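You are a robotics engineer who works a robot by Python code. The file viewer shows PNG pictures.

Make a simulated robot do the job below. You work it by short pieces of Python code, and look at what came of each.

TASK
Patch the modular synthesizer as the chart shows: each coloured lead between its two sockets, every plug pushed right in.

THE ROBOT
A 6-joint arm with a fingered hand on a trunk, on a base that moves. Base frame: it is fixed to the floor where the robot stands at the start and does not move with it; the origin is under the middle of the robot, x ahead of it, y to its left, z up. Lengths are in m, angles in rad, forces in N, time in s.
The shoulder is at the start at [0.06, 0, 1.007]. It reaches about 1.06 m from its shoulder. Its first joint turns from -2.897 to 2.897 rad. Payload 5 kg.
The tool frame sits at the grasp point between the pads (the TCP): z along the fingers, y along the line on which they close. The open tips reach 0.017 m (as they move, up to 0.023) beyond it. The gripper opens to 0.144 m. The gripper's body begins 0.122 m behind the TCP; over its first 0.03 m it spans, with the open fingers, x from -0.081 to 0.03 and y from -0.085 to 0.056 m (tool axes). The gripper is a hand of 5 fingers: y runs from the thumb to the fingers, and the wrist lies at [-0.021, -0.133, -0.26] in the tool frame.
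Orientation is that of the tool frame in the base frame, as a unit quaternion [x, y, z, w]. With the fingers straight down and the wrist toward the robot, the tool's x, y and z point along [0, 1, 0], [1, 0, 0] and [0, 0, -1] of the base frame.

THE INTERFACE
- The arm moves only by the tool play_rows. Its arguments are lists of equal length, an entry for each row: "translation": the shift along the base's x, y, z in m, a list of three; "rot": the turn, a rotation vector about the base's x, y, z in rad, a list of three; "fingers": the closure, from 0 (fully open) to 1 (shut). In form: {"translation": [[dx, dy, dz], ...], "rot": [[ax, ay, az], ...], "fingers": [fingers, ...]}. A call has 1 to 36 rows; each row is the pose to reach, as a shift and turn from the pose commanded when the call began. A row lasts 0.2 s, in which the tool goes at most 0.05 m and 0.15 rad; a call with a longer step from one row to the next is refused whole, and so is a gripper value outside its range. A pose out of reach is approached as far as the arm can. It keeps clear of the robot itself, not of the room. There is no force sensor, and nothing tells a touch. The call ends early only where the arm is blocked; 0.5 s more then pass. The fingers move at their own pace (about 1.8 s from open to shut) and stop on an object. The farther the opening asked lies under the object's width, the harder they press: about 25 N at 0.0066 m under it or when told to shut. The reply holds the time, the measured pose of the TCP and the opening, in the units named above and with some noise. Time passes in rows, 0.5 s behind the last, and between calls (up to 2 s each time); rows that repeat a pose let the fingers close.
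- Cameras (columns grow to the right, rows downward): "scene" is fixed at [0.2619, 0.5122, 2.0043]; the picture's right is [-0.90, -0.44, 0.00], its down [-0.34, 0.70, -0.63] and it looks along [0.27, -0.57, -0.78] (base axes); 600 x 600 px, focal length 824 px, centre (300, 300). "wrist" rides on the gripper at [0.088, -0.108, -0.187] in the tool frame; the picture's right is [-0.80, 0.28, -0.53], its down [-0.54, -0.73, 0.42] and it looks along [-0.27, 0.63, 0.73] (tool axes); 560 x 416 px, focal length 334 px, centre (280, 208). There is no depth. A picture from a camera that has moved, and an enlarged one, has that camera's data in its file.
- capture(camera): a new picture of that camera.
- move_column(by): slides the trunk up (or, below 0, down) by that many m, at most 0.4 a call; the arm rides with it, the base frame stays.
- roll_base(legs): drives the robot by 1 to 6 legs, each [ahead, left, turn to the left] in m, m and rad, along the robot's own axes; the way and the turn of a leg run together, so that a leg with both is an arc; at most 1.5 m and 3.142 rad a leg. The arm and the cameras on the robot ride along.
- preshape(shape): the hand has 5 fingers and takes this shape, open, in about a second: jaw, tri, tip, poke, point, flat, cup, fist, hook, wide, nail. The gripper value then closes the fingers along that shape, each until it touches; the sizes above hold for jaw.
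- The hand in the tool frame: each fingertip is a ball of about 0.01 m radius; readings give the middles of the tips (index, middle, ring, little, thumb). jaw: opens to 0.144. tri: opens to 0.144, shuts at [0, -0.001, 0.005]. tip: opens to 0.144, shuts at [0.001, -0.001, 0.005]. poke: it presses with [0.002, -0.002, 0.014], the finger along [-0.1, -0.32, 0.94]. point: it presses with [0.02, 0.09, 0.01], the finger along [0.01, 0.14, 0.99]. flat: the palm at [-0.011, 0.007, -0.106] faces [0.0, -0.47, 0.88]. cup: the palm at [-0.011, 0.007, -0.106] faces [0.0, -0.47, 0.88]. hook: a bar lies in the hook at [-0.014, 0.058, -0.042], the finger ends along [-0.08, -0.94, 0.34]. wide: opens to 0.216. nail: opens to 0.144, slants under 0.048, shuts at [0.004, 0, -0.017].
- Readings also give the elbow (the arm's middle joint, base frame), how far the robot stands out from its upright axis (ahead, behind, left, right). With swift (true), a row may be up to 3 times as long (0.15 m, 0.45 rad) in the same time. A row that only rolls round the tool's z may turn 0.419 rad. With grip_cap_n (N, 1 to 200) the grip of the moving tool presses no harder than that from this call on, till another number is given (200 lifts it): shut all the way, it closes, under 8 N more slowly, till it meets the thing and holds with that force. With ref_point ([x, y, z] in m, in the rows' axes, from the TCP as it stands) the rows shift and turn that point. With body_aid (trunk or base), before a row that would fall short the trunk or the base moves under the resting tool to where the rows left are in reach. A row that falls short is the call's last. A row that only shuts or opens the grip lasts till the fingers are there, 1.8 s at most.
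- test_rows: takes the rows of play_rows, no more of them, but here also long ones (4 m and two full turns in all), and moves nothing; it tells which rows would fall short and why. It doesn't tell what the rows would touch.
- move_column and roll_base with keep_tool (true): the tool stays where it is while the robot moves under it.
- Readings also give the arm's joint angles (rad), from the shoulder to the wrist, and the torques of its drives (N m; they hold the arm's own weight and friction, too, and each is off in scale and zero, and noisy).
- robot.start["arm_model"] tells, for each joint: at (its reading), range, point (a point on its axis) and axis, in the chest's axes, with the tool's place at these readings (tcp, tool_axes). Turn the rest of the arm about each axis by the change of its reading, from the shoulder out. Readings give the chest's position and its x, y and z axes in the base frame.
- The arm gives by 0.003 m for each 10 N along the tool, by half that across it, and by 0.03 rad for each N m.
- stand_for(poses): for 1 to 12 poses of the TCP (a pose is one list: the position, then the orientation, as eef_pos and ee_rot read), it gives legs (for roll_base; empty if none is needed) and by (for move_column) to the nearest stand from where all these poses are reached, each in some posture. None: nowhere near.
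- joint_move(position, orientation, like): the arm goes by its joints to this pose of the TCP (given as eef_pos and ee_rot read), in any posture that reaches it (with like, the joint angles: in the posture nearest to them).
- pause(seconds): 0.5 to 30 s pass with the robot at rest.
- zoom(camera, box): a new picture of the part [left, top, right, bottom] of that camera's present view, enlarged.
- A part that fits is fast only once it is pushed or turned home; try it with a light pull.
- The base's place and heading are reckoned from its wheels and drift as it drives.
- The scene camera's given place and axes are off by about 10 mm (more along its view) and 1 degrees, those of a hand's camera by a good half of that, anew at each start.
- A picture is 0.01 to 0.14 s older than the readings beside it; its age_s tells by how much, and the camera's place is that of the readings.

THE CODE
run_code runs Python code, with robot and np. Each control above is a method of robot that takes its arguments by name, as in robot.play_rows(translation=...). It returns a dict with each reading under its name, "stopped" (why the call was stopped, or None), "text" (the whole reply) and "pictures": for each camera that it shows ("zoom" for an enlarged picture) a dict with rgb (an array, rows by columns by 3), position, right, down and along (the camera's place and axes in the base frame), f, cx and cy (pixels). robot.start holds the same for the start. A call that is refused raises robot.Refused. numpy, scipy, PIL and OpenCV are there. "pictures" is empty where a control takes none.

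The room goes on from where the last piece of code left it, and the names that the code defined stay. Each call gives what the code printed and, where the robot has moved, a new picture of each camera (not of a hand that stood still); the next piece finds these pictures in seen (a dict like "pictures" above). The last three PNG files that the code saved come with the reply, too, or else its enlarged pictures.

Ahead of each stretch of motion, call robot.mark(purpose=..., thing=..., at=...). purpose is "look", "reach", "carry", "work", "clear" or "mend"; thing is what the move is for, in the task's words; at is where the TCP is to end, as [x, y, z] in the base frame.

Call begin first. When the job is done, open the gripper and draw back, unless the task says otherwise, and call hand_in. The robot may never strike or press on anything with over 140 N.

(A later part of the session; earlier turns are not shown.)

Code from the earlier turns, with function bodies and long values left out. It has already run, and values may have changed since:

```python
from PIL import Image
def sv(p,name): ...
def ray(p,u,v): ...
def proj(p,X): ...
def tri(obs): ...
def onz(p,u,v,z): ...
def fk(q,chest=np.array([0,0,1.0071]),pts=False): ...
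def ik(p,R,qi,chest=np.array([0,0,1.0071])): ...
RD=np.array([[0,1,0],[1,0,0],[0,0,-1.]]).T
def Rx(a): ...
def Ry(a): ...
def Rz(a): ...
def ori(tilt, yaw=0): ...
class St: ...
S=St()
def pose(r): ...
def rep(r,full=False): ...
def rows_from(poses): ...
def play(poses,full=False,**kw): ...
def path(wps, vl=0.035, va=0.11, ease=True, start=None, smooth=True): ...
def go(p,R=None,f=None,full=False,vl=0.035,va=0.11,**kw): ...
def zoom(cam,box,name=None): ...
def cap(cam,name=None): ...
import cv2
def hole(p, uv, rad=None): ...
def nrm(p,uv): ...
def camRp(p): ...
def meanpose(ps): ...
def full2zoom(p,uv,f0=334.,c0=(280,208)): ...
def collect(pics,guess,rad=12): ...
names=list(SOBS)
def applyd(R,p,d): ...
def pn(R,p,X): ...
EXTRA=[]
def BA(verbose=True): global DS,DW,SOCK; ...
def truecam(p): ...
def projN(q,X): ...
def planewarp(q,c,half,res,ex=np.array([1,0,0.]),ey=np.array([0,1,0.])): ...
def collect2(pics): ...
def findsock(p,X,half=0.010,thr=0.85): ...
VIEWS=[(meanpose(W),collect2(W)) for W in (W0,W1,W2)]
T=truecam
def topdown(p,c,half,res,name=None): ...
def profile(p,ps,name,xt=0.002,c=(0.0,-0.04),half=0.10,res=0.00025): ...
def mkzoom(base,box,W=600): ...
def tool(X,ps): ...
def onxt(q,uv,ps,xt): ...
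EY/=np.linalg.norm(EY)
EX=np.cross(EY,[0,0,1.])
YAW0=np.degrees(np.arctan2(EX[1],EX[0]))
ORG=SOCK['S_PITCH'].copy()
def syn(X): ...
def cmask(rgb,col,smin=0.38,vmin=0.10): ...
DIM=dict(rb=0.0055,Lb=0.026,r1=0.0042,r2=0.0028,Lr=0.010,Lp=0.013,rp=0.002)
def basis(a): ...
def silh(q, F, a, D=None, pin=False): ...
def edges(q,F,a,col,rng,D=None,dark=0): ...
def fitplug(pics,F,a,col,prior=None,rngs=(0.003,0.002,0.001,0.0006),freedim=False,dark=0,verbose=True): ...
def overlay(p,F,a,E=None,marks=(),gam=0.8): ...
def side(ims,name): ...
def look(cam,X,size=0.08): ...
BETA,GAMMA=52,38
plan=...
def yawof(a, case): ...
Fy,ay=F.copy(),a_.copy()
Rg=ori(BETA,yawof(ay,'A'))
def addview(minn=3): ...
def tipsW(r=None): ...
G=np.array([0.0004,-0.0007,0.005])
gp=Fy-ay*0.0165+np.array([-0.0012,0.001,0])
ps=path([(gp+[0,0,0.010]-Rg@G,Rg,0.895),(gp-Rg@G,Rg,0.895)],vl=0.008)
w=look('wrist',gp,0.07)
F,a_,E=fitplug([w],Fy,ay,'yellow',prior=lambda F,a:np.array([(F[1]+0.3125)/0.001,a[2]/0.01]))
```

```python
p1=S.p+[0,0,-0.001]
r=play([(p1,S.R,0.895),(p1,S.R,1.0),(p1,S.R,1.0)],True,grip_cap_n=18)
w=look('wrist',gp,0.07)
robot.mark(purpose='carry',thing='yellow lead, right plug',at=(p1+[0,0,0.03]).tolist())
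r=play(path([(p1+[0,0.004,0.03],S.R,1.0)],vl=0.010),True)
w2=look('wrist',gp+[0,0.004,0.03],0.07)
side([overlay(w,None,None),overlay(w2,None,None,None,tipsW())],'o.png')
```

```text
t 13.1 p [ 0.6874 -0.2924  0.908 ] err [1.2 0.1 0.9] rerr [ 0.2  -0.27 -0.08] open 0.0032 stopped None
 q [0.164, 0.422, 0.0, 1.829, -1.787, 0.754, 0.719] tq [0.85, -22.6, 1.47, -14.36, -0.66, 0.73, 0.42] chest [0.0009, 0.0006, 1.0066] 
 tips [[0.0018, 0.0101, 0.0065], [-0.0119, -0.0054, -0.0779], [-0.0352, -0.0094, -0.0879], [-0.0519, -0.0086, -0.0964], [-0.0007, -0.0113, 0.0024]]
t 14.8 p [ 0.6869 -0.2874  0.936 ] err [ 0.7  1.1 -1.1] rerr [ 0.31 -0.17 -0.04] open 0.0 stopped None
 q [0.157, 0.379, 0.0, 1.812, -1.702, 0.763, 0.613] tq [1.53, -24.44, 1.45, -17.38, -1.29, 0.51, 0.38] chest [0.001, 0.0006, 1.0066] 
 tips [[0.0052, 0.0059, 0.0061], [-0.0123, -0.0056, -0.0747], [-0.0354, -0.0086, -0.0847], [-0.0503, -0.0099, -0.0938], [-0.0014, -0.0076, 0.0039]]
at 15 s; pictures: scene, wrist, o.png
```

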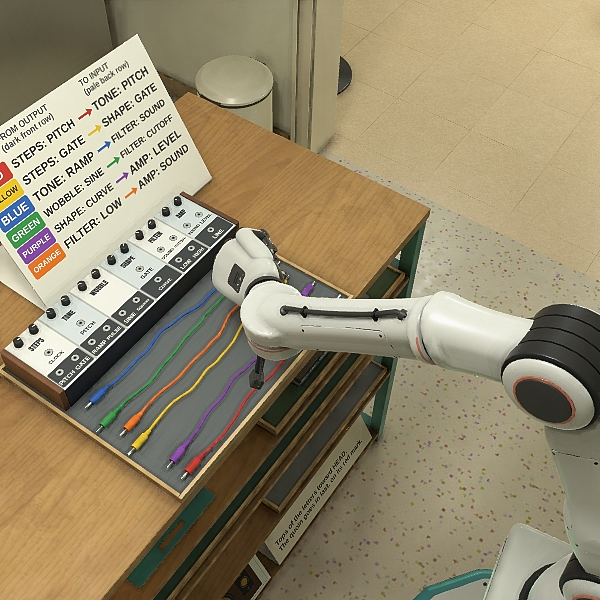

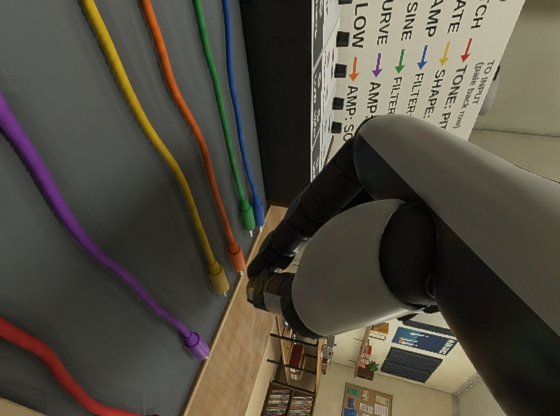

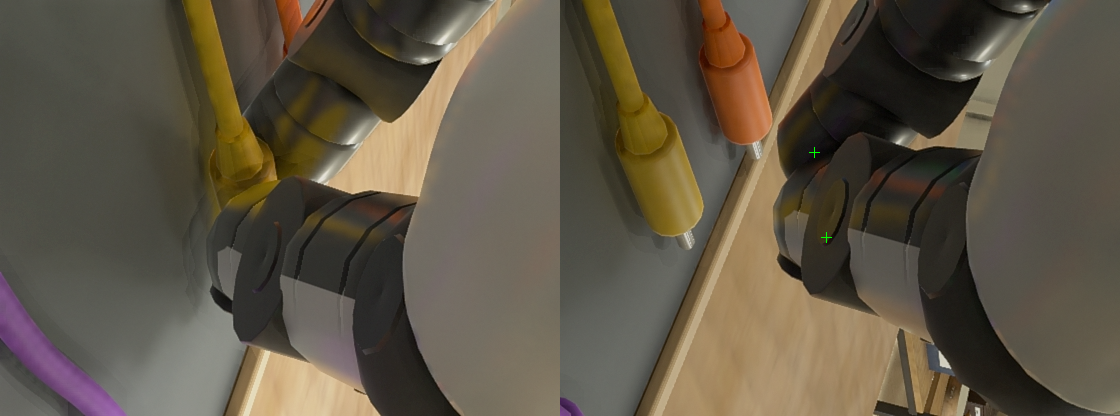

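```python
w=look('wrist',Fy-ay*0.013,0.07)
Fy,ay,E=fitplug([w],Fy,ay,'yellow',prior=lambda F,a:np.array([(F[2]-0.8997)/0.0003,a[2]/0.01]))
def ori2(tilt,yaw,pitch=0): return Rz(yaw)@Ry(-pitch)@Rx(-tilt)@RD
Rg=ori2(BETA,yawof(ay,'A'),3);print(yawof(ay,'A'),Rg[:,1])
gp=Fy-ay*0.0155+np.array([-0.001,0,0]);gp[2]=0.9045
robot.mark(purpose='mend',thing='yellow lead, right plug',at=(gp-Rg@G).tolist())
r=play(path([(gp+[0,0,0.018]-Rg@G,Rg,0.88)],vl=0.006)+path([(gp-Rg@G,Rg,0.885)],vl=0.008,start=(gp+[0,0,0.018]-Rg@G,Rg,0.88)),True,grip_cap_n=5)
BOX=[225,235,315,335]
ims=[zoom('wrist',BOX)]
r=play([(S.p+[0,0,-0.002],S.R,S.f)],True);ims.append(zoom('wrist',BOX))
side([overlay(i,None,None,gam=0.6) for i in ims],'o.png')
```

```text
yellow F [ 0.6841 -0.3111  0.8997] a [-0.1171 -0.9931 -0.0051] n [44] mad 0.27 sd mm [0.2  0.7  0.24] deg [1.1 0.5] 
-6.72278053921967 [ 0.9918 -0.1169  0.0523]
t 17.0 p [ 0.6861 -0.2927  0.9089] err [ 0.2 -0.6  1. ] rerr [-0.22  0.17 -0.02] open 0.0182 stopped None
 q [0.166, 0.412, 0.0, 1.869, -1.895, 0.757, 0.841] tq [1.5, -24.65, 1.48, -15.81, -1.14, 1.13, 0.4] chest [0.001, 0.0007, 1.0066] 
 tips [[0.0003, 0.0182, 0.0051], [-0.0118, -0.0057, -0.0672], [-0.0343, -0.0105, -0.0781], [-0.0526, -0.011, -0.0878], [0.0004, -0.0201, 0.0046]]
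t 18.5 p [ 0.6869 -0.293   0.9064] err [ 1.  -0.9  0.5] rerr [-0.28  0.18 -0.2 ] open 0.0184 stopped None
 q [0.164, 0.414, 0.0, 1.866, -1.894, 0.757, 0.84] tq [1.28, -22.9, 1.5, -15.33, -1.08, 0.92, 0.52] chest [0.0009, 0.0007, 1.0066] 
 tips [[0.0003, 0.0182, 0.0051], [-0.0118, -0.005, -0.0661], [-0.0343, -0.0105, -0.0781], [-0.0526, -0.011, -0.0878], [-0.0015, -0.02, 0.0041]]
at 19 s; pictures: scene, wrist, o.png
```

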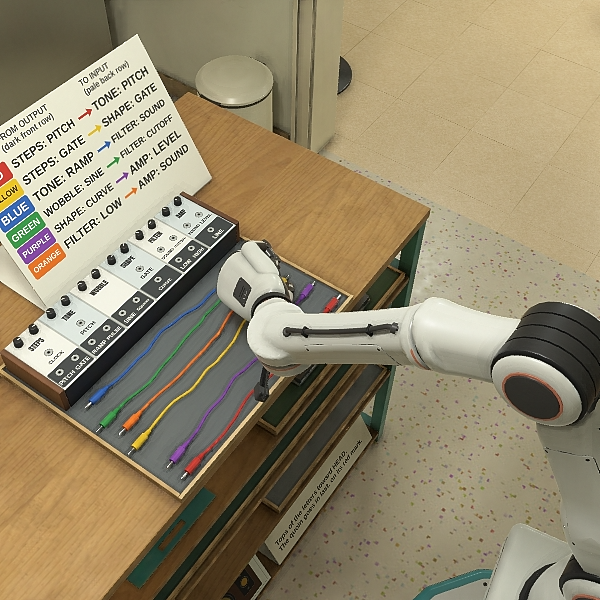

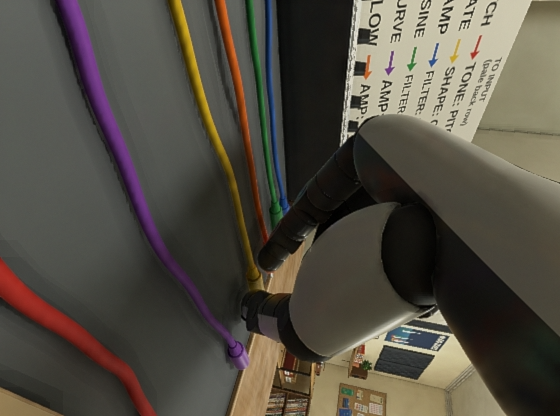

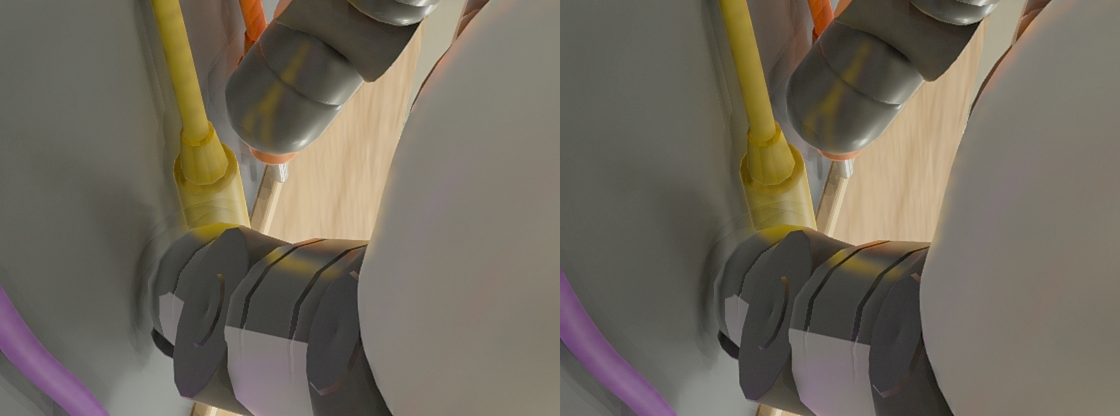

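```python
w=zoom('wrist',[235,245,295,325])
Fq,aq,E=fitplug([w],Fy,ay,'yellow',prior=lambda F,a:np.r_[(F[1]-Fy[1])/0.0005,(a-ay)/0.01])
tp=tipsW();print(tp)
fl=Fq[2]-0.0054
I=overlay(w,Fq,aq,E[0],tp+[np.r_[t[:2],fl] for t in tp]+[np.r_[t[:2],fl+0.0054] for t in tp],gam=0.55)
I.resize((1120,832),Image.LANCZOS).save('o.png')
```

```text
yellow F [ 0.6838 -0.3113  0.8989] a [-0.1148 -0.9934  0.0005] n [21] mad 0.4 sd mm [0.53 0.66 0.37] deg [0.6 0.3] 
[array([ 0.7046, -0.299 ,  0.904 ]), array([ 0.6666, -0.2947,  0.9041])]
at 19 s; pictures: o.png
```

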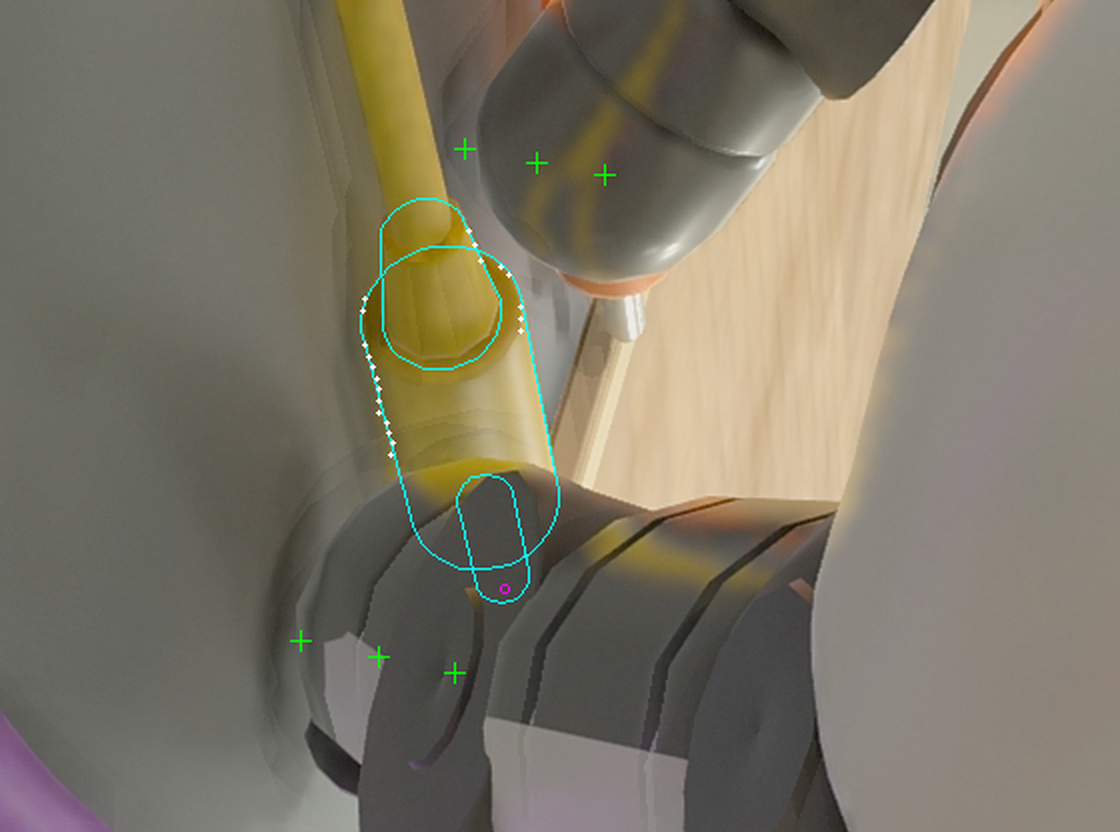

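```python
p1=S.p+[0,0,-0.0012]
r=play([(p1,S.R,S.f),(p1,S.R,1.0),(p1,S.R,1.0)],True,grip_cap_n=5)
w=zoom('wrist',[235,245,295,325])
I=overlay(w,None,None,None,tipsW(),gam=0.55)
I.resize((1120,832),Image.LANCZOS).save('o.png')
```

```text
t 20.4 p [ 0.6873 -0.2927  0.9061] err [ 1.4 -0.6  1.4] rerr [-0.29  0.11  0.01] open 0.0033 stopped None
 q [0.164, 0.414, 0.0, 1.869, -1.904, 0.759, 0.852] tq [1.45, -22.19, 1.5, -13.91, -0.78, 1.07, 0.5] chest [0.0009, 0.0007, 1.0066] 
 tips [[0.0009, 0.0125, 0.0062], [-0.0122, -0.0046, -0.0721], [-0.0355, -0.0105, -0.0822], [-0.0514, -0.0096, -0.0928], [-0.0013, -0.0124, 0.0035]]
at 20 s; pictures: scene, wrist, o.png
```

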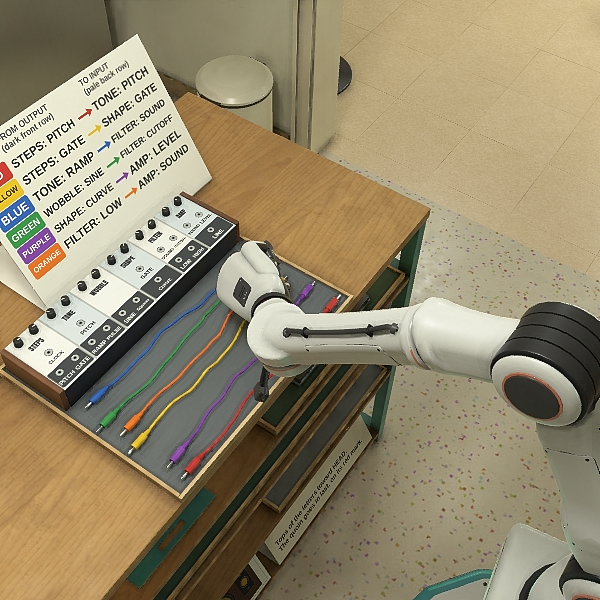

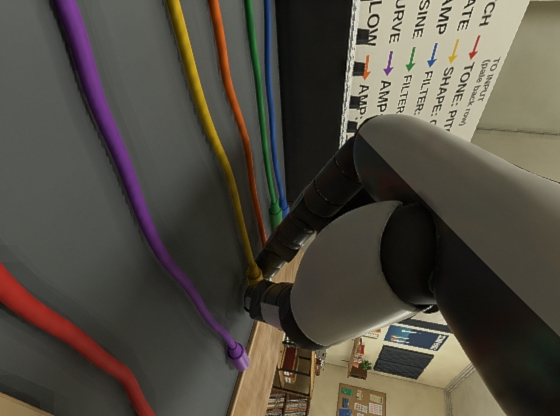

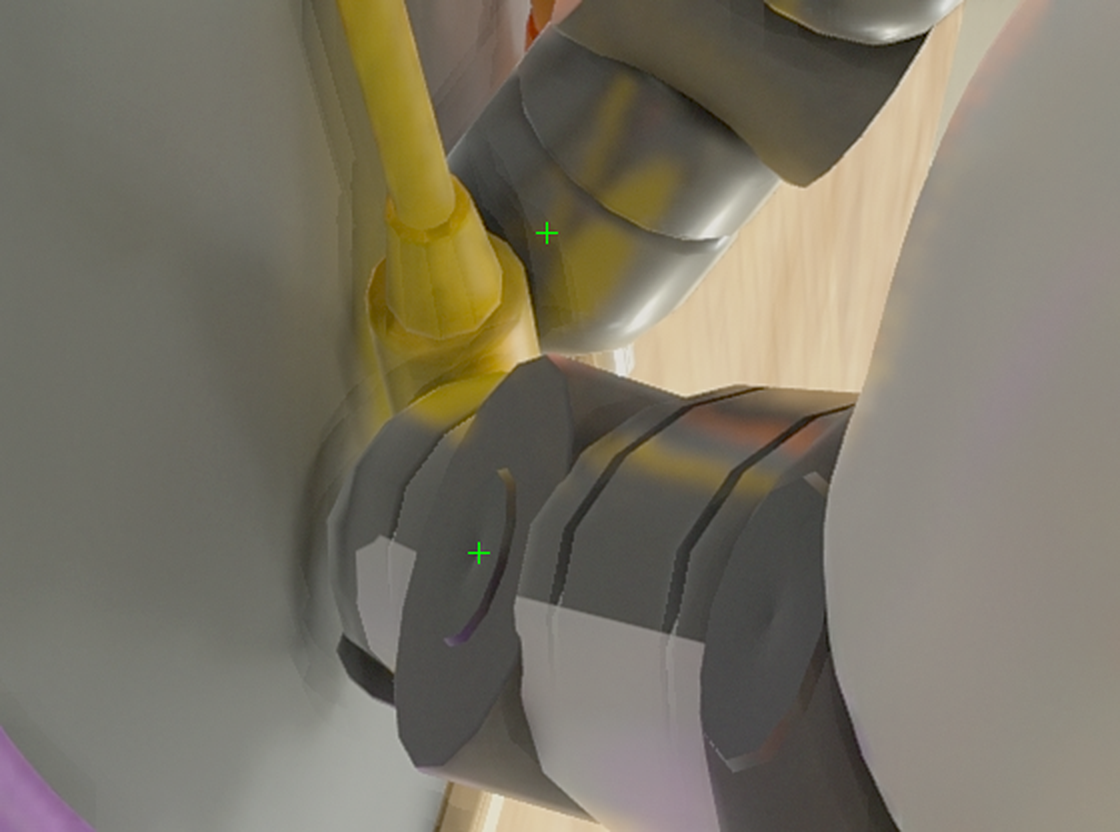

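```python
robot.mark(purpose='carry',thing='yellow lead, right plug',at=(S.p+[0,0.004,0.025]).tolist())
r=play(path([(S.p+[0,0.004,0.025],S.R,1.0)],vl=0.007),True)
w=zoom('wrist',[235,245,295,325])
I=overlay(w,None,None,None,tipsW(),gam=0.55)
I.resize((1120,832),Image.LANCZOS).save('o.png')
```

```text
t 22.3 p [ 0.6854 -0.2876  0.9284] err [-0.5  0.5 -1.3] rerr [-0.1   0.21 -0.13] open 0.001 stopped None
 q [0.157, 0.375, 0.0, 1.857, -1.829, 0.757, 0.764] tq [0.88, -24.79, 1.61, -16.67, -1.31, 1.08, 0.38] chest [0.001, 0.0006, 1.0066] 
 tips [[0.0019, 0.0067, 0.0057], [-0.0118, -0.0039, -0.0793], [-0.0351, -0.0069, -0.0885], [-0.0527, -0.0091, -0.097], [-0.0008, -0.0095, 0.0042]]
at 22 s; pictures: scene, wrist, o.png
```

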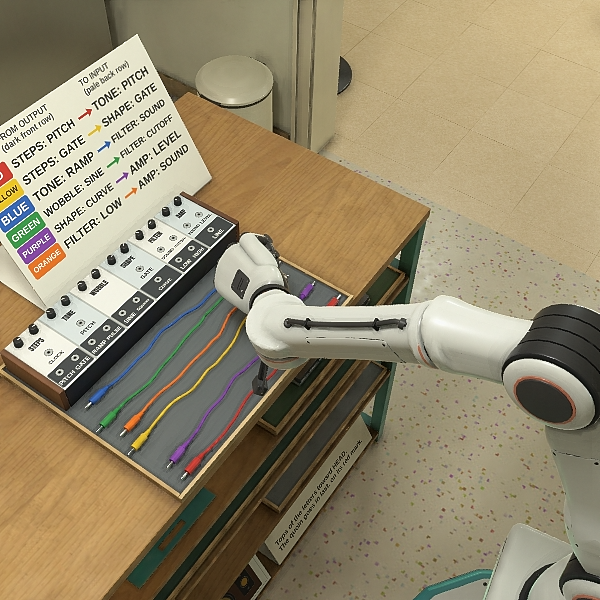

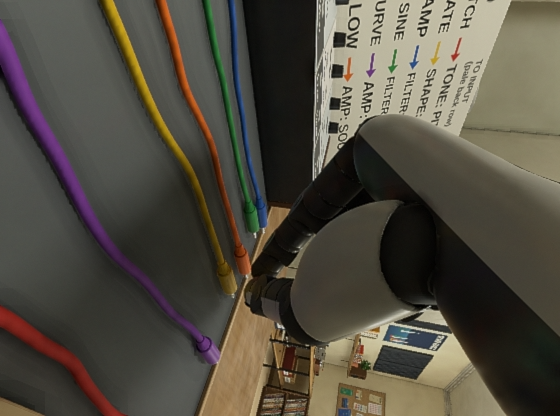

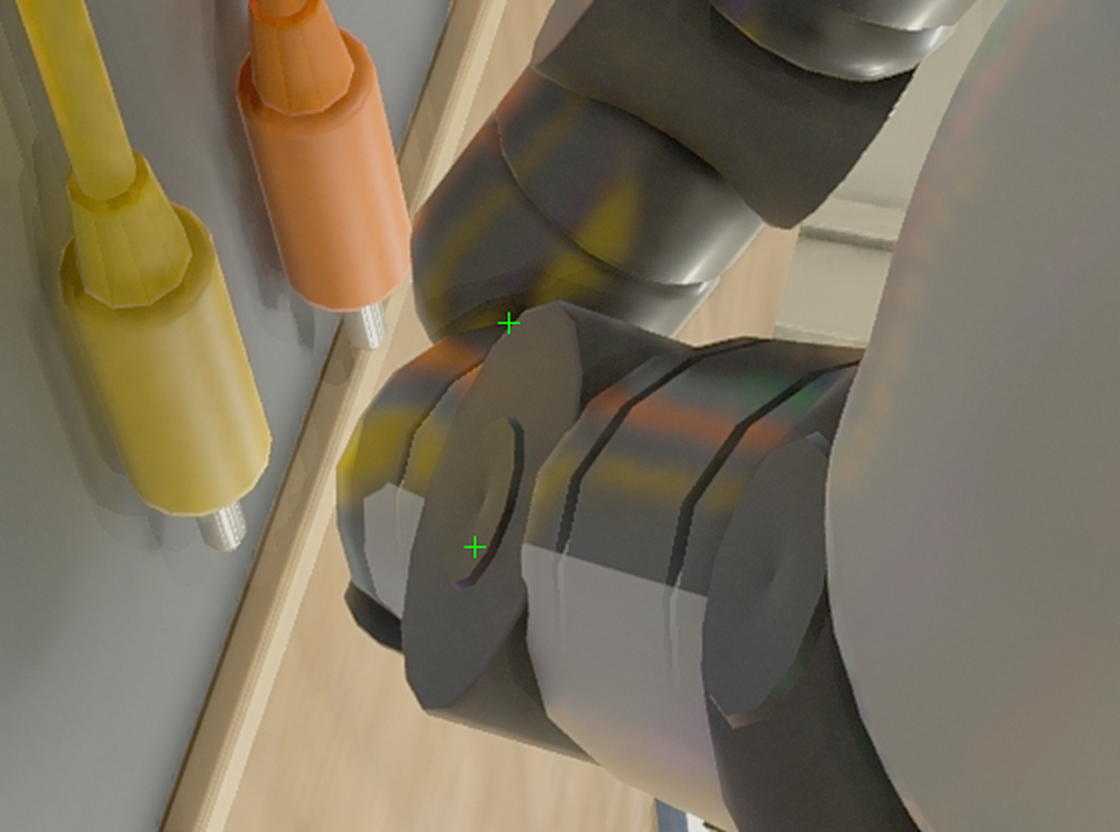

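```python
w=look('wrist',Fy-ay*0.013,0.07)
Fy,ay,E=fitplug([w],Fy,ay,'yellow',prior=lambda F,a:np.array([(F[2]-0.8997)/0.0003,a[2]/0.01]))
Rg=ori2(BETA,yawof(ay,'A'),1.5)
gp=Fy-ay*0.014+np.array([-0.001,0,0]);gp[2]=0.9020
P=gp-Rg@G
robot.mark(purpose='mend',thing='yellow lead, right plug',at=P.tolist())
up=np.array([0,0,1.])
ps=[(P+up*0.023,Rg,0.89),(P+up*0.021,Rg,0.89),(P+up*0.014,Rg,0.89),(P+up*0.007,Rg,0.89),(P+up*0.002,Rg,0.89),(P,Rg,0.89),(P,Rg,0.89),(P,Rg,0.98),(P,Rg,0.98)]
r=play(ps,True,grip_cap_n=1.5)
wa=zoom('wrist',[235,245,295,325])
r=play([(P+up*0.004,Rg,0.98),(P+up*0.010,Rg,0.98)],True)
wb=zoom('wrist',[235,245,295,325])
print(r['pictures'].keys())
side([overlay(i,None,None,gam=0.6) for i in (wa,wb)],'o.png')
```

```text
yellow F [ 0.6847 -0.3082  0.8997] a [-0.1009 -0.9949 -0.0029] n [38] mad 0.49 sd mm [0.26 0.81 0.27] deg [0.8 0.4] 
t 24.7 p [ 0.6866 -0.2913  0.9067] err [ 0.6 -0.7  1.3] rerr [ 0.    0.07 -0.1 ] open 0.0039 stopped None
 q [0.168, 0.408, 0.0, 1.862, -1.862, 0.735, 0.799] tq [1.39, -23.17, 1.55, -14.45, -0.76, 1.07, 0.38] chest [0.0009, 0.0007, 1.0066] 
 tips [[0.0006, 0.014, 0.0065], [-0.012, -0.0047, -0.0696], [-0.0359, -0.0102, -0.0812], [-0.051, -0.0106, -0.0903], [0.0, -0.0145, 0.005]]
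t 25.8 p [ 0.6877 -0.2912  0.9151] err [ 1.7 -0.6 -0.3] rerr [ 0.11  0.1  -0.2 ] open 0.0039 stopped None
 q [0.168, 0.394, 0.0, 1.859, -1.831, 0.733, 0.764] tq [0.91, -24.81, 1.35, -16.36, -1.26, 0.91, 0.38] chest [0.001, 0.0006, 1.0066] 
 tips [[0.0024, 0.0137, 0.0063], [-0.0119, -0.0052, -0.0713], [-0.0349, -0.01, -0.0815], [-0.0521, -0.0107, -0.0917], [0.0003, -0.0134, 0.0039]]
dict_keys([])
at 26 s; pictures: scene, wrist, o.png
```

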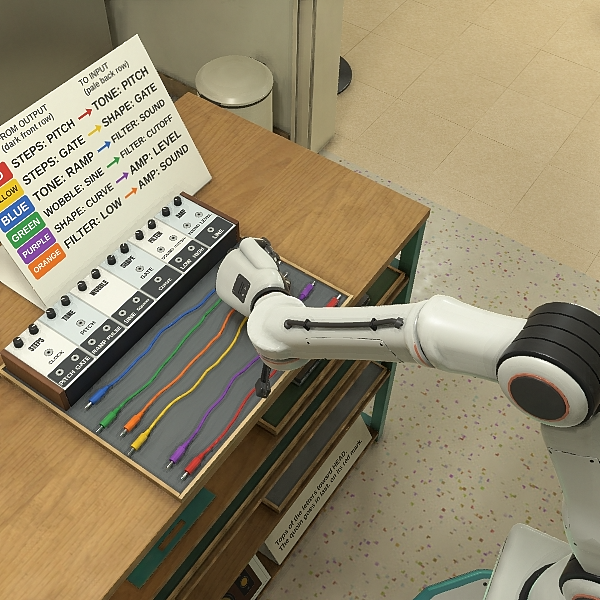

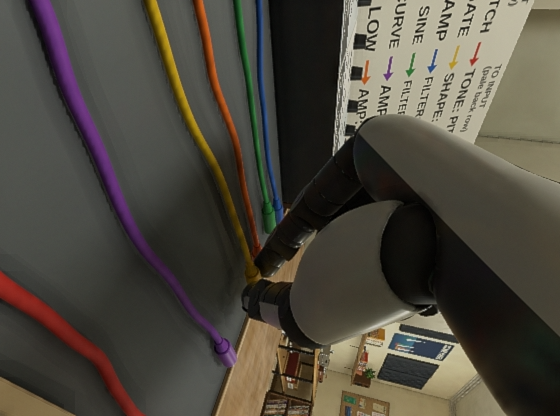

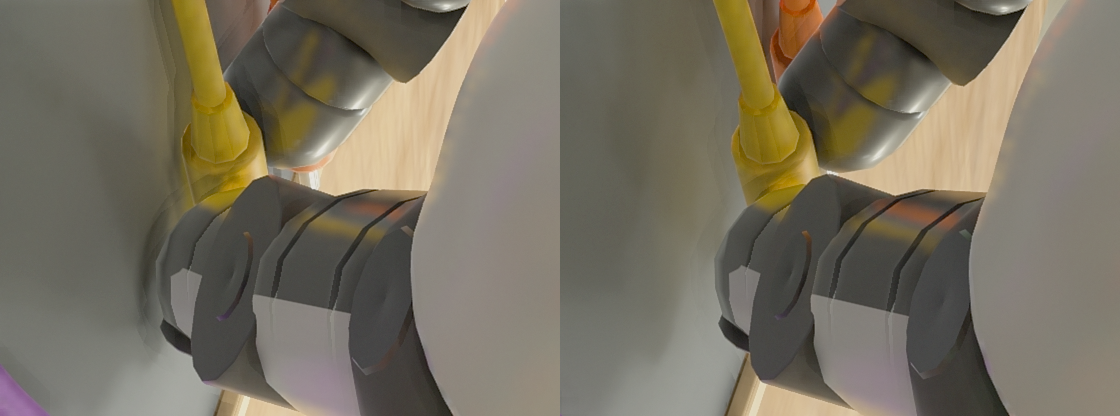

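```python
wc=zoom('wrist',[235,245,295,325])
r=robot.pause(seconds=1.0);rep(r,True)
wd=zoom('wrist',[235,245,295,325])
side([overlay(i,None,None,gam=0.6).crop((120,0,400,416)) for i in (wa,wb,wc,wd)],'o.png')
```

```text
t 26.8 p [ 0.6877 -0.2912  0.9148] err [ 1.7 -0.6 -0.6] rerr [ 0.12  0.17 -0.06] open 0.0035 stopped None
 q [0.168, 0.396, 0.0, 1.859, -1.831, 0.733, 0.764] tq [0.97, -24.6, 1.46, -16.57, -1.22, 1.07, 0.35] chest [0.001, 0.0006, 1.0066] 
 tips [[0.0024, 0.0137, 0.0063], [-0.0119, -0.0052, -0.0713], [-0.0349, -0.01, -0.0815], [-0.0521, -0.0107, -0.0917], [0.0003, -0.0134, 0.0039]]
at 27 s; pictures: scene, wrist, o.png
```

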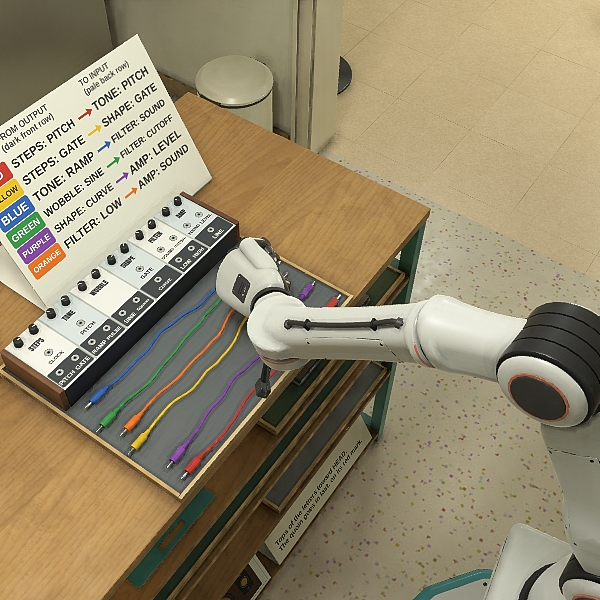

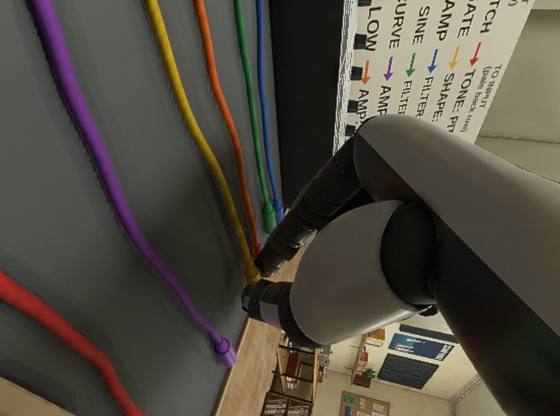

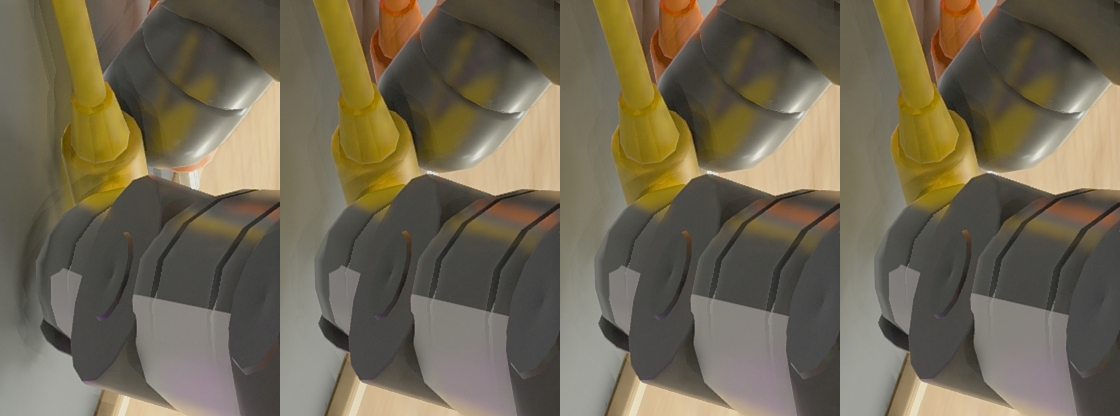

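```python
Ri=ori2(-GAMMA,YAW0-15,0)
tgt=SOCK['H_GATE']+[0,0,0.016]
robot.mark(purpose='carry',thing='yellow lead, right plug to SHAPE: GATE',at=(tgt-Ri@G).tolist())
r=play(path([(np.array([0.70,-0.27,0.955]),ori2(35,-9),S.f),(np.array([0.76,-0.22,0.995]),Ri,S.f)],vl=0.02,va=0.11),True)
Pg=pose(r)[0]+pose(r)[1]@G
ws=look('scene',Pg,0.10);ww=look('wrist',Pg,0.07)
side([overlay(ws,None,None,None,tipsW()),overlay(ww,None,None,None,tipsW())],'o.png')
```

```text
t 31.3 p [ 0.76   -0.2209  0.9953] err [ 0.  -0.9  0.3] rerr [ 0.07  0.22 -0.28] open 0.0033 stopped None
 q [0.576, 0.508, 0.0, 1.424, 0.714, 0.927, -0.74] tq [0.8, -28.83, 1.55, -18.05, 1.33, 0.1, 0.04] chest [0.001, 0.0001, 1.0066] 
 tips [[0.0024, 0.011, 0.0063], [-0.0127, -0.005, -0.0674], [-0.035, -0.0099, -0.0791], [-0.0514, -0.0117, -0.0881], [-0.0002, -0.0132, 0.0044]]
at 31 s; pictures: scene, wrist, o.png
```

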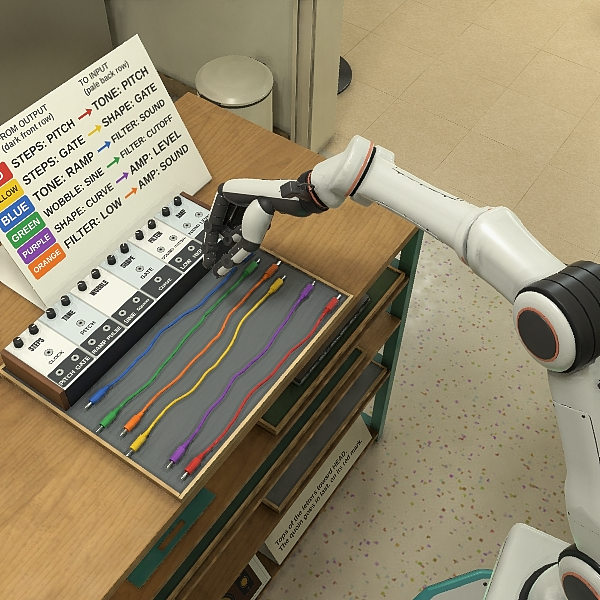

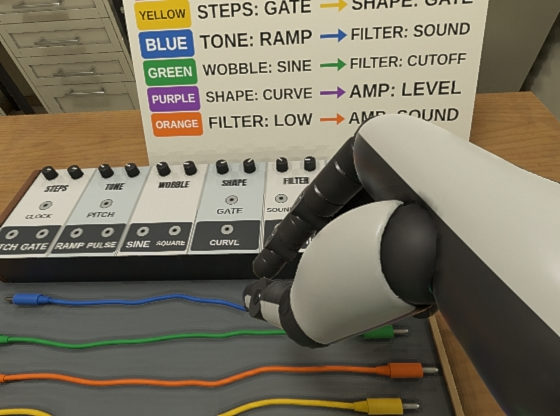

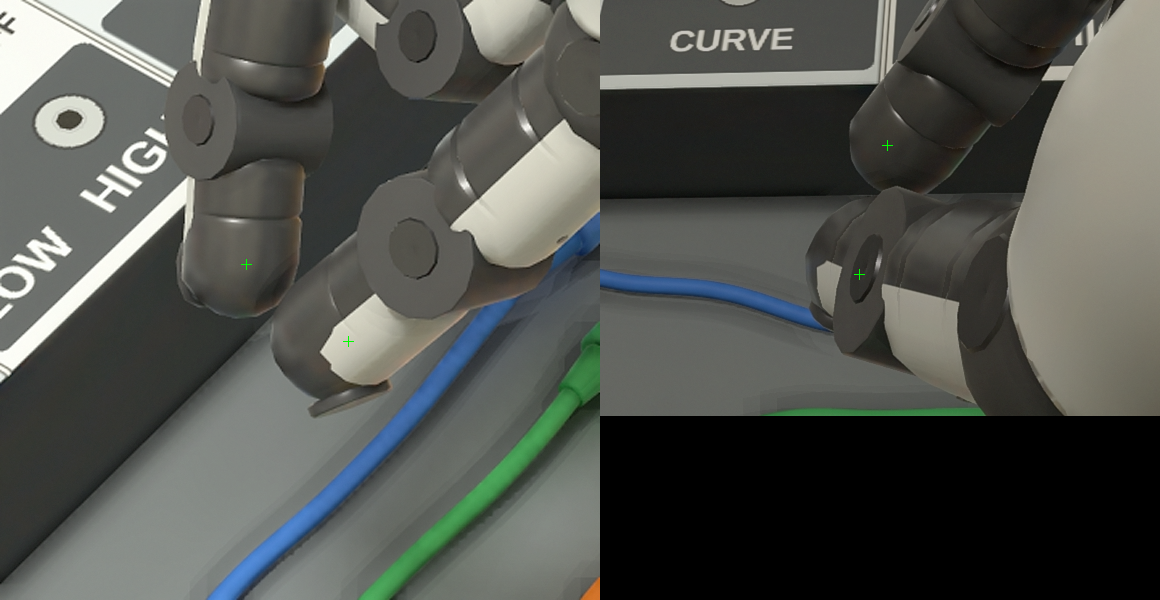

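```python
we=zoom('wrist',[235,245,295,325])
def shift(a,b,box):
    A=a['rgb'].astype(np.float32).mean(2);B=b['rgb'].astype(np.float32).mean(2)
    gA=np.hypot(*np.gradient(cv2.GaussianBlur(np.log(A+20),(0,0),1.2)));gB=np.hypot(*np.gradient(cv2.GaussianBlur(np.log(B+20),(0,0),1.2)))
    t=gA[box[1]:box[3],box[0]:box[2]];m=cv2.matchTemplate(gB,t,cv2.TM_CCOEFF_NORMED)
    i,j=np.unravel_index(m.argmax(),m.shape);return (j-box[0],i-box[1],round(float(m.max()),2))
for nm,o in (('closed on floor',wa),('free now',we)):
    print(nm,'index',shift(wd,o,(290,40,390,150)),'thumb',shift(wd,o,(175,220,320,360)))
addview();X0=dict(SOCK);s=BA()
tw=tipsW()
a=look('scene',(tw[0]+tw[1])/2,0.06)
side([overlay(wd,None,None,gam=0.6),overlay(we,None,None,None,tw,gam=0.6)],'o.png')
overlay(a,None,None,None,tw,gam=0.6).save('o2.png')
e=look('scene',[0.68,-0.33,0.9],0.14);sv(e,'o3.png')
```

```text
closed on floor index (np.int64(2), np.int64(-3), 0.97) thumb (np.int64(2), np.int64(1), 0.83)
free now index (np.int64(16), np.int64(13), 0.48) thumb (np.int64(6), np.int64(-4), 0.72)
sockets seen ['S_PITCH', 'S_GATE', 'CLOCK', 'RAMP', 'PULSE', 'T_PITCH', 'SINE', 'SQUARE', 'H_GATE', 'F_SOUND', 'CURVE']
rms 0.26499540272279404 max 1.261673326173284
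DS [-0.0098  0.0077 -0.0214 -0.0016 -0.0026  0.0084] [0.0046 0.0047 0.0037 0.0074 0.0067 0.0063]
DW [-0.0003  0.0087  0.0008  0.0075  0.0001 -0.0069] [0.002  0.002  0.0024 0.0011 0.0031 0.0036]
sd X [0.0045 0.0019 0.0011]
S_PITCH [0.8845 0.0403 0.9417]
S_GATE [0.8797 0.0076 0.9417]
CLOCK [0.9217 0.0182 0.9418]
RAMP [ 0.8743 -0.029   0.9418]
PULSE [ 0.8695 -0.0617  0.9418]
T_PITCH [ 0.9116 -0.0511  0.9418]
SINE [ 0.8642 -0.0983  0.9418]
SQUARE [ 0.8594 -0.131   0.9418]
H_GATE [ 0.8913 -0.1897  0.9418]
LINE [ 0.8314 -0.3225  0.9418]
LEVEL [ 0.8686 -0.3446  0.9417]
A_SOUND [ 0.8734 -0.312   0.9418]
CUTOFF [ 0.8788 -0.2753  0.9418]
F_SOUND [ 0.8836 -0.2427  0.9418]
HIGH [ 0.8391 -0.2695  0.9418]
LOW [ 0.8439 -0.2369  0.9418]
CURVE [ 0.8517 -0.1839  0.9418]
at 31 s; pictures: o.png, o2.png, o3.png
```

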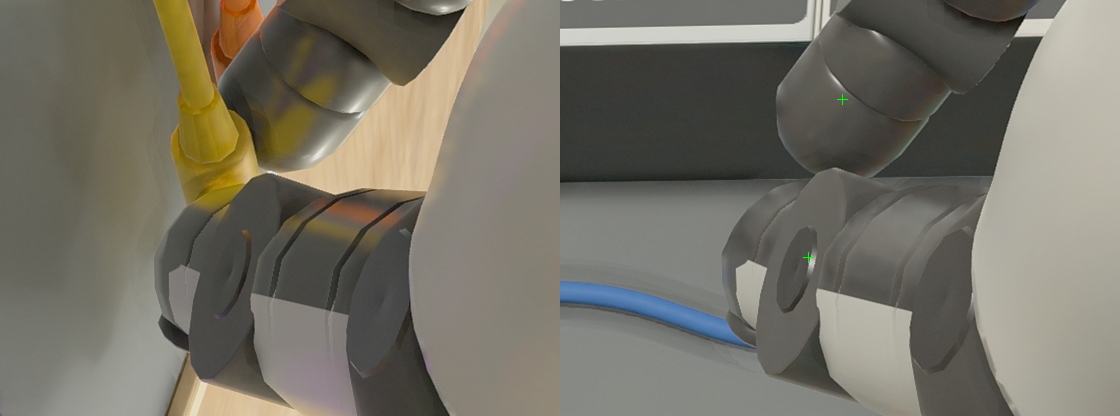

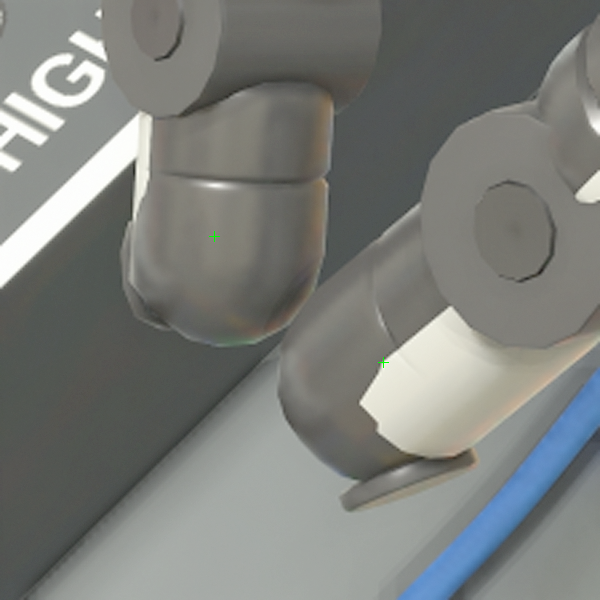

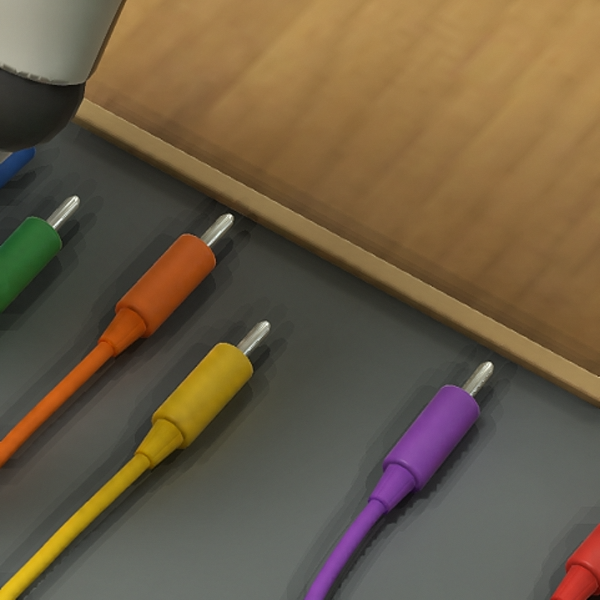

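```python
def synW(x,y,z): return ORG+EX*x+EY*y+np.array([0,0,z])
def reframe():
    global EX,EY,ORG,YAW0
    A=np.array([SOCK[k] for k in ('S_PITCH','LINE')]);EY=A[0]-A[1];EY[2]=0;EY/=np.linalg.norm(EY);EX=np.cross(EY,[0,0,1.]);YAW0=np.degrees(np.arctan2(EX[1],EX[0]));ORG=SOCK['S_PITCH'].copy()
reframe()
# side-on rectification of the right rim from two views
def rimview(p,y0,name,x0=-0.15):
    im,ok=planewarp(T(p),synW(x0,y0,-0.045),0.02,0.0001,ex=np.array([0,0,-1.]),ey=-EY)
    return im
wr=look('wrist',synW(-0.12,-0.415,-0.046),0.09)
sr=look('scene',synW(-0.262,-0.415,-0.046),0.06)
sl=look('scene',synW(-0.262,0.04,-0.046),0.06)
side([overlay(wr,None,None),overlay(sr,None,None)],'o.png');sv(sl,'o2.png')
hs=look('scene',pose(S.last)[0]+[0,-0.04,0.04],0.2);sv(hs,'o3.png')
for nm,p in (('wr',wr),('sr',sr),('sl',sl),('hs',hs)): print(nm,p['f'],p['cx'],p['cy'])
Fy,ay,E=fitplug([e,look('wrist',Fy,0.08)],[0.682,-0.308,0.898],-EY,'yellow',rngs=(0.005,0.003,0.002,0.001,0.0006));print(syn(Fy))
```

```text
wr 1278.1 -345.9 -380.0
sr 13187.9 -495.2 353.6
sl 11803.0 2044.9 -2540.3
hs 3953.2 654.7 638.8
yellow F [ 0.6869 -0.3097  0.896 ] a [-0.1366 -0.9904  0.0212] n [52, 37] mad 0.38 sd mm [0.07 0.07 0.19] deg [0.3 0.5] 
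[-0.1448 -0.3749 -0.0458]
at 31 s; pictures: o.png, o2.png, o3.png
```

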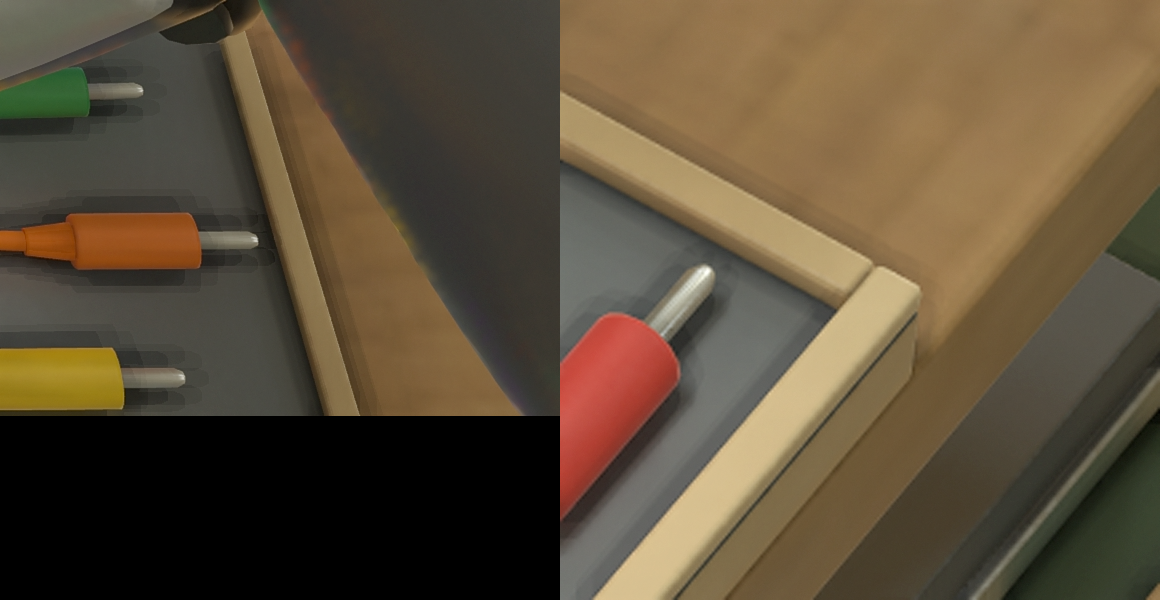

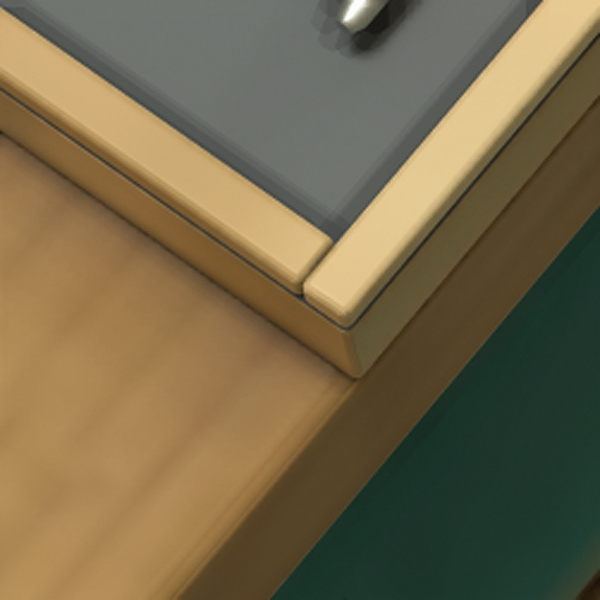

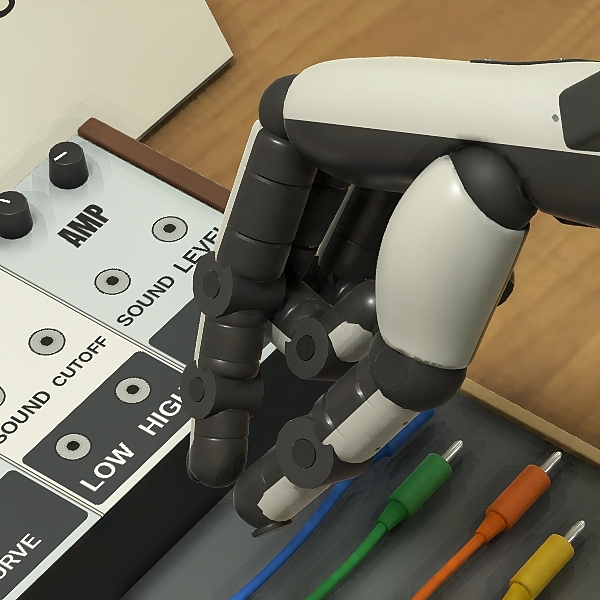

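```python
EXTRA.clear();EXTRA.append(lambda ds,dw,X:np.array([(X['SINE'][2]-0.9428)/0.0007]))
X0=dict(SOCK);s=BA(False);reframe();print(DW,DS,ORG)
pz=lambda F,a:np.array([(F[2]-(ORG[2]-0.0444))/0.0004,a[2]/0.01])
wy=look('wrist',Fy,0.08)
Fy,ay,E=fitplug([e,wy],Fy,ay,'yellow',prior=pz);print(syn(Fy))
for nm,uv in (('rim in',(303,330)),('rim out',(333,330))):
    print(nm,syn(onz(T(wr),*uv,ORG[2]-0.047)))
Rg=ori2(50,yawof(ay,'A'),1.5)
gp=Fy-ay*0.016;gp[2]=0.9020
P=gp-Rg@G
robot.mark(purpose='mend',thing='yellow lead, right plug',at=P.tolist())
r=play(path([(np.array([0.70,-0.28,0.96]),ori2(35,-9),0.87),(P+up*0.018,Rg,0.885)],vl=0.025,va=0.13),True)
w=look('wrist',gp+[0,0,0.008],0.08)
F,a_,E=fitplug([w],Fy,ay,'yellow',prior=lambda F,a:np.r_[(F-Fy)@ay/0.001,(a-ay)/0.02])
tw=tipsW();print(tw,(tw[0]+tw[1])/2-(F-a_*0.016))
overlay(w,F,a_,E[0],tw).save('o.png')
```

```text
[ 0.      0.0083  0.0006  0.0075  0.0011 -0.0083] [-0.0101  0.0079 -0.0219 -0.0004 -0.0027  0.0074] [0.8827 0.0407 0.9424]
yellow F [ 0.6852 -0.3094  0.8966] a [-0.1338 -0.9909  0.0151] n [52, 46] mad 0.63 sd mm [0.1  0.08 0.21] deg [0.4 0.5] 
[-0.1448 -0.3749 -0.0458]
rim in [-0.1354 -0.4153 -0.047 ]
rim out [-0.1354 -0.4214 -0.047 ]
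t 34.8 p [ 0.688  -0.2903  0.9224] err [-0.4 -0.3 -1.1] rerr [-0.06 -0.17 -0.12] open 0.0181 stopped None
 q [0.168, 0.393, 0.0, 1.824, -1.738, 0.737, 0.705] tq [1.28, -25.04, 1.37, -17.24, -1.17, 0.65, 0.33] chest [0.001, 0.0006, 1.0066] 
 tips [[0.0008, 0.0179, 0.0046], [-0.0127, -0.005, -0.0674], [-0.0349, -0.0097, -0.0775], [-0.0519, -0.0106, -0.0877], [-0.0001, -0.0203, 0.0043]]
yellow F [ 0.6851 -0.3081  0.8973] a [-0.1272 -0.9919 -0.0016] n [40] mad 0.44 sd mm [0.38 1.17 0.43] deg [1.  0.5] 
[array([ 0.7054, -0.2957,  0.9194]), array([ 0.6675, -0.2909,  0.9191])] [-0.0006 -0.0011  0.0219]
at 35 s; pictures: scene, wrist, o.png
```

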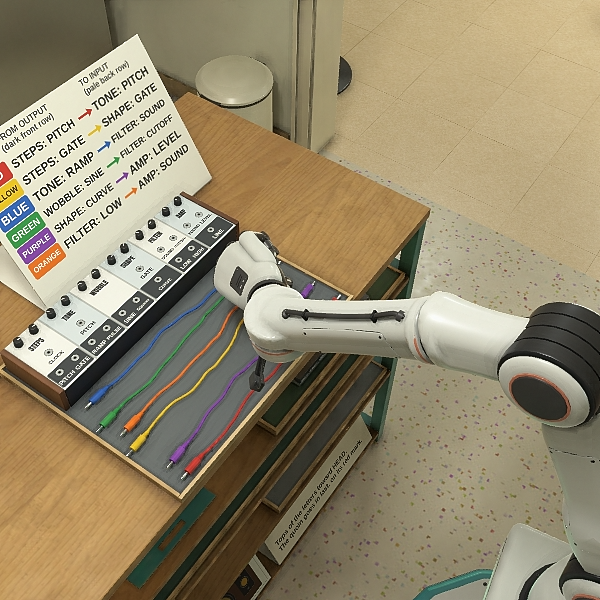

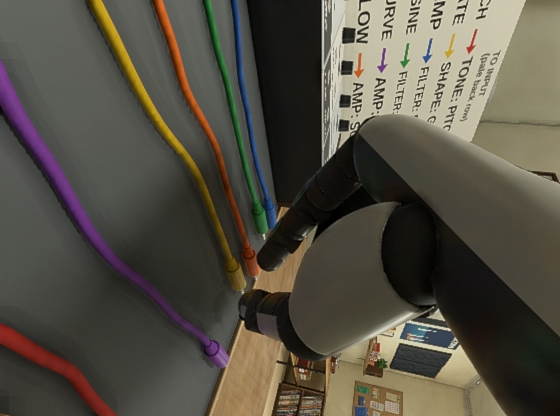

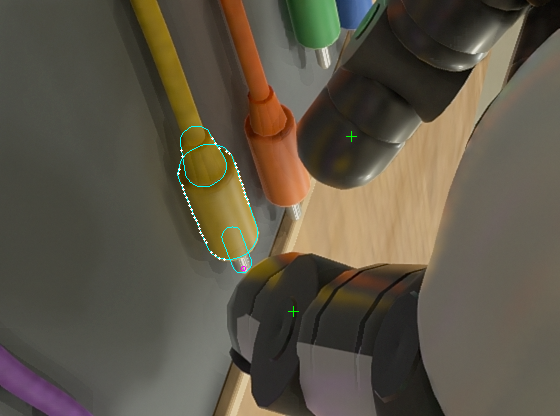

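```python
Fo,ao,E=fitplug([w,e,wr],[0.709,-0.334,0.898],-EY,'orange',prior=pz,rngs=(0.005,0.003,0.002,0.001,0.0006));print(syn(Fo))
P1=P-EX*0.003;P2=P-EX*0.014
ps=[(P1+up*0.015,Rg,0.885),(P1+up*0.009,Rg,0.885),(P1+up*0.003,Rg,0.885),(P1+up*0.001-EX*0.002,Rg,0.885),(P1+up*0.001-EX*0.007,Rg,0.89),(P2+up*0.0005,Rg,0.89),(P2,Rg,0.89),(P2,Rg,0.982),(P2,Rg,0.982)]
r=play(ps,True,grip_cap_n=2)
wa=zoom('wrist',[225,235,305,335])
overlay(wa,None,None,gam=0.6).save('o.png')
```

```text
orange F [ 0.708  -0.3347  0.897 ] a [-0.1407 -0.99    0.0045] n [32, 52, 54] mad 0.52 sd mm [0.05 0.08 0.09] deg [0.2 0.2] 
[-0.1186 -0.3966 -0.0455]
t 41.7 p [ 0.6746 -0.2877  0.9066] err [0.  0.3 1.1] rerr [-0.14 -0.24 -0.08] open 0.0114 stopped None
 q [0.166, 0.382, 0.0, 1.885, -1.817, 0.738, 0.799] tq [1.73, -21.03, 1.25, -12.96, -0.53, 1.26, 0.37] chest [0.001, 0.0007, 1.0066] 
 tips [[0.0014, 0.0212, 0.0058], [-0.0122, -0.0051, -0.0729], [-0.0351, -0.0091, -0.0831], [-0.0516, -0.011, -0.0924], [0.0, -0.0099, 0.003]]
at 43 s; pictures: scene, wrist, o.png
```

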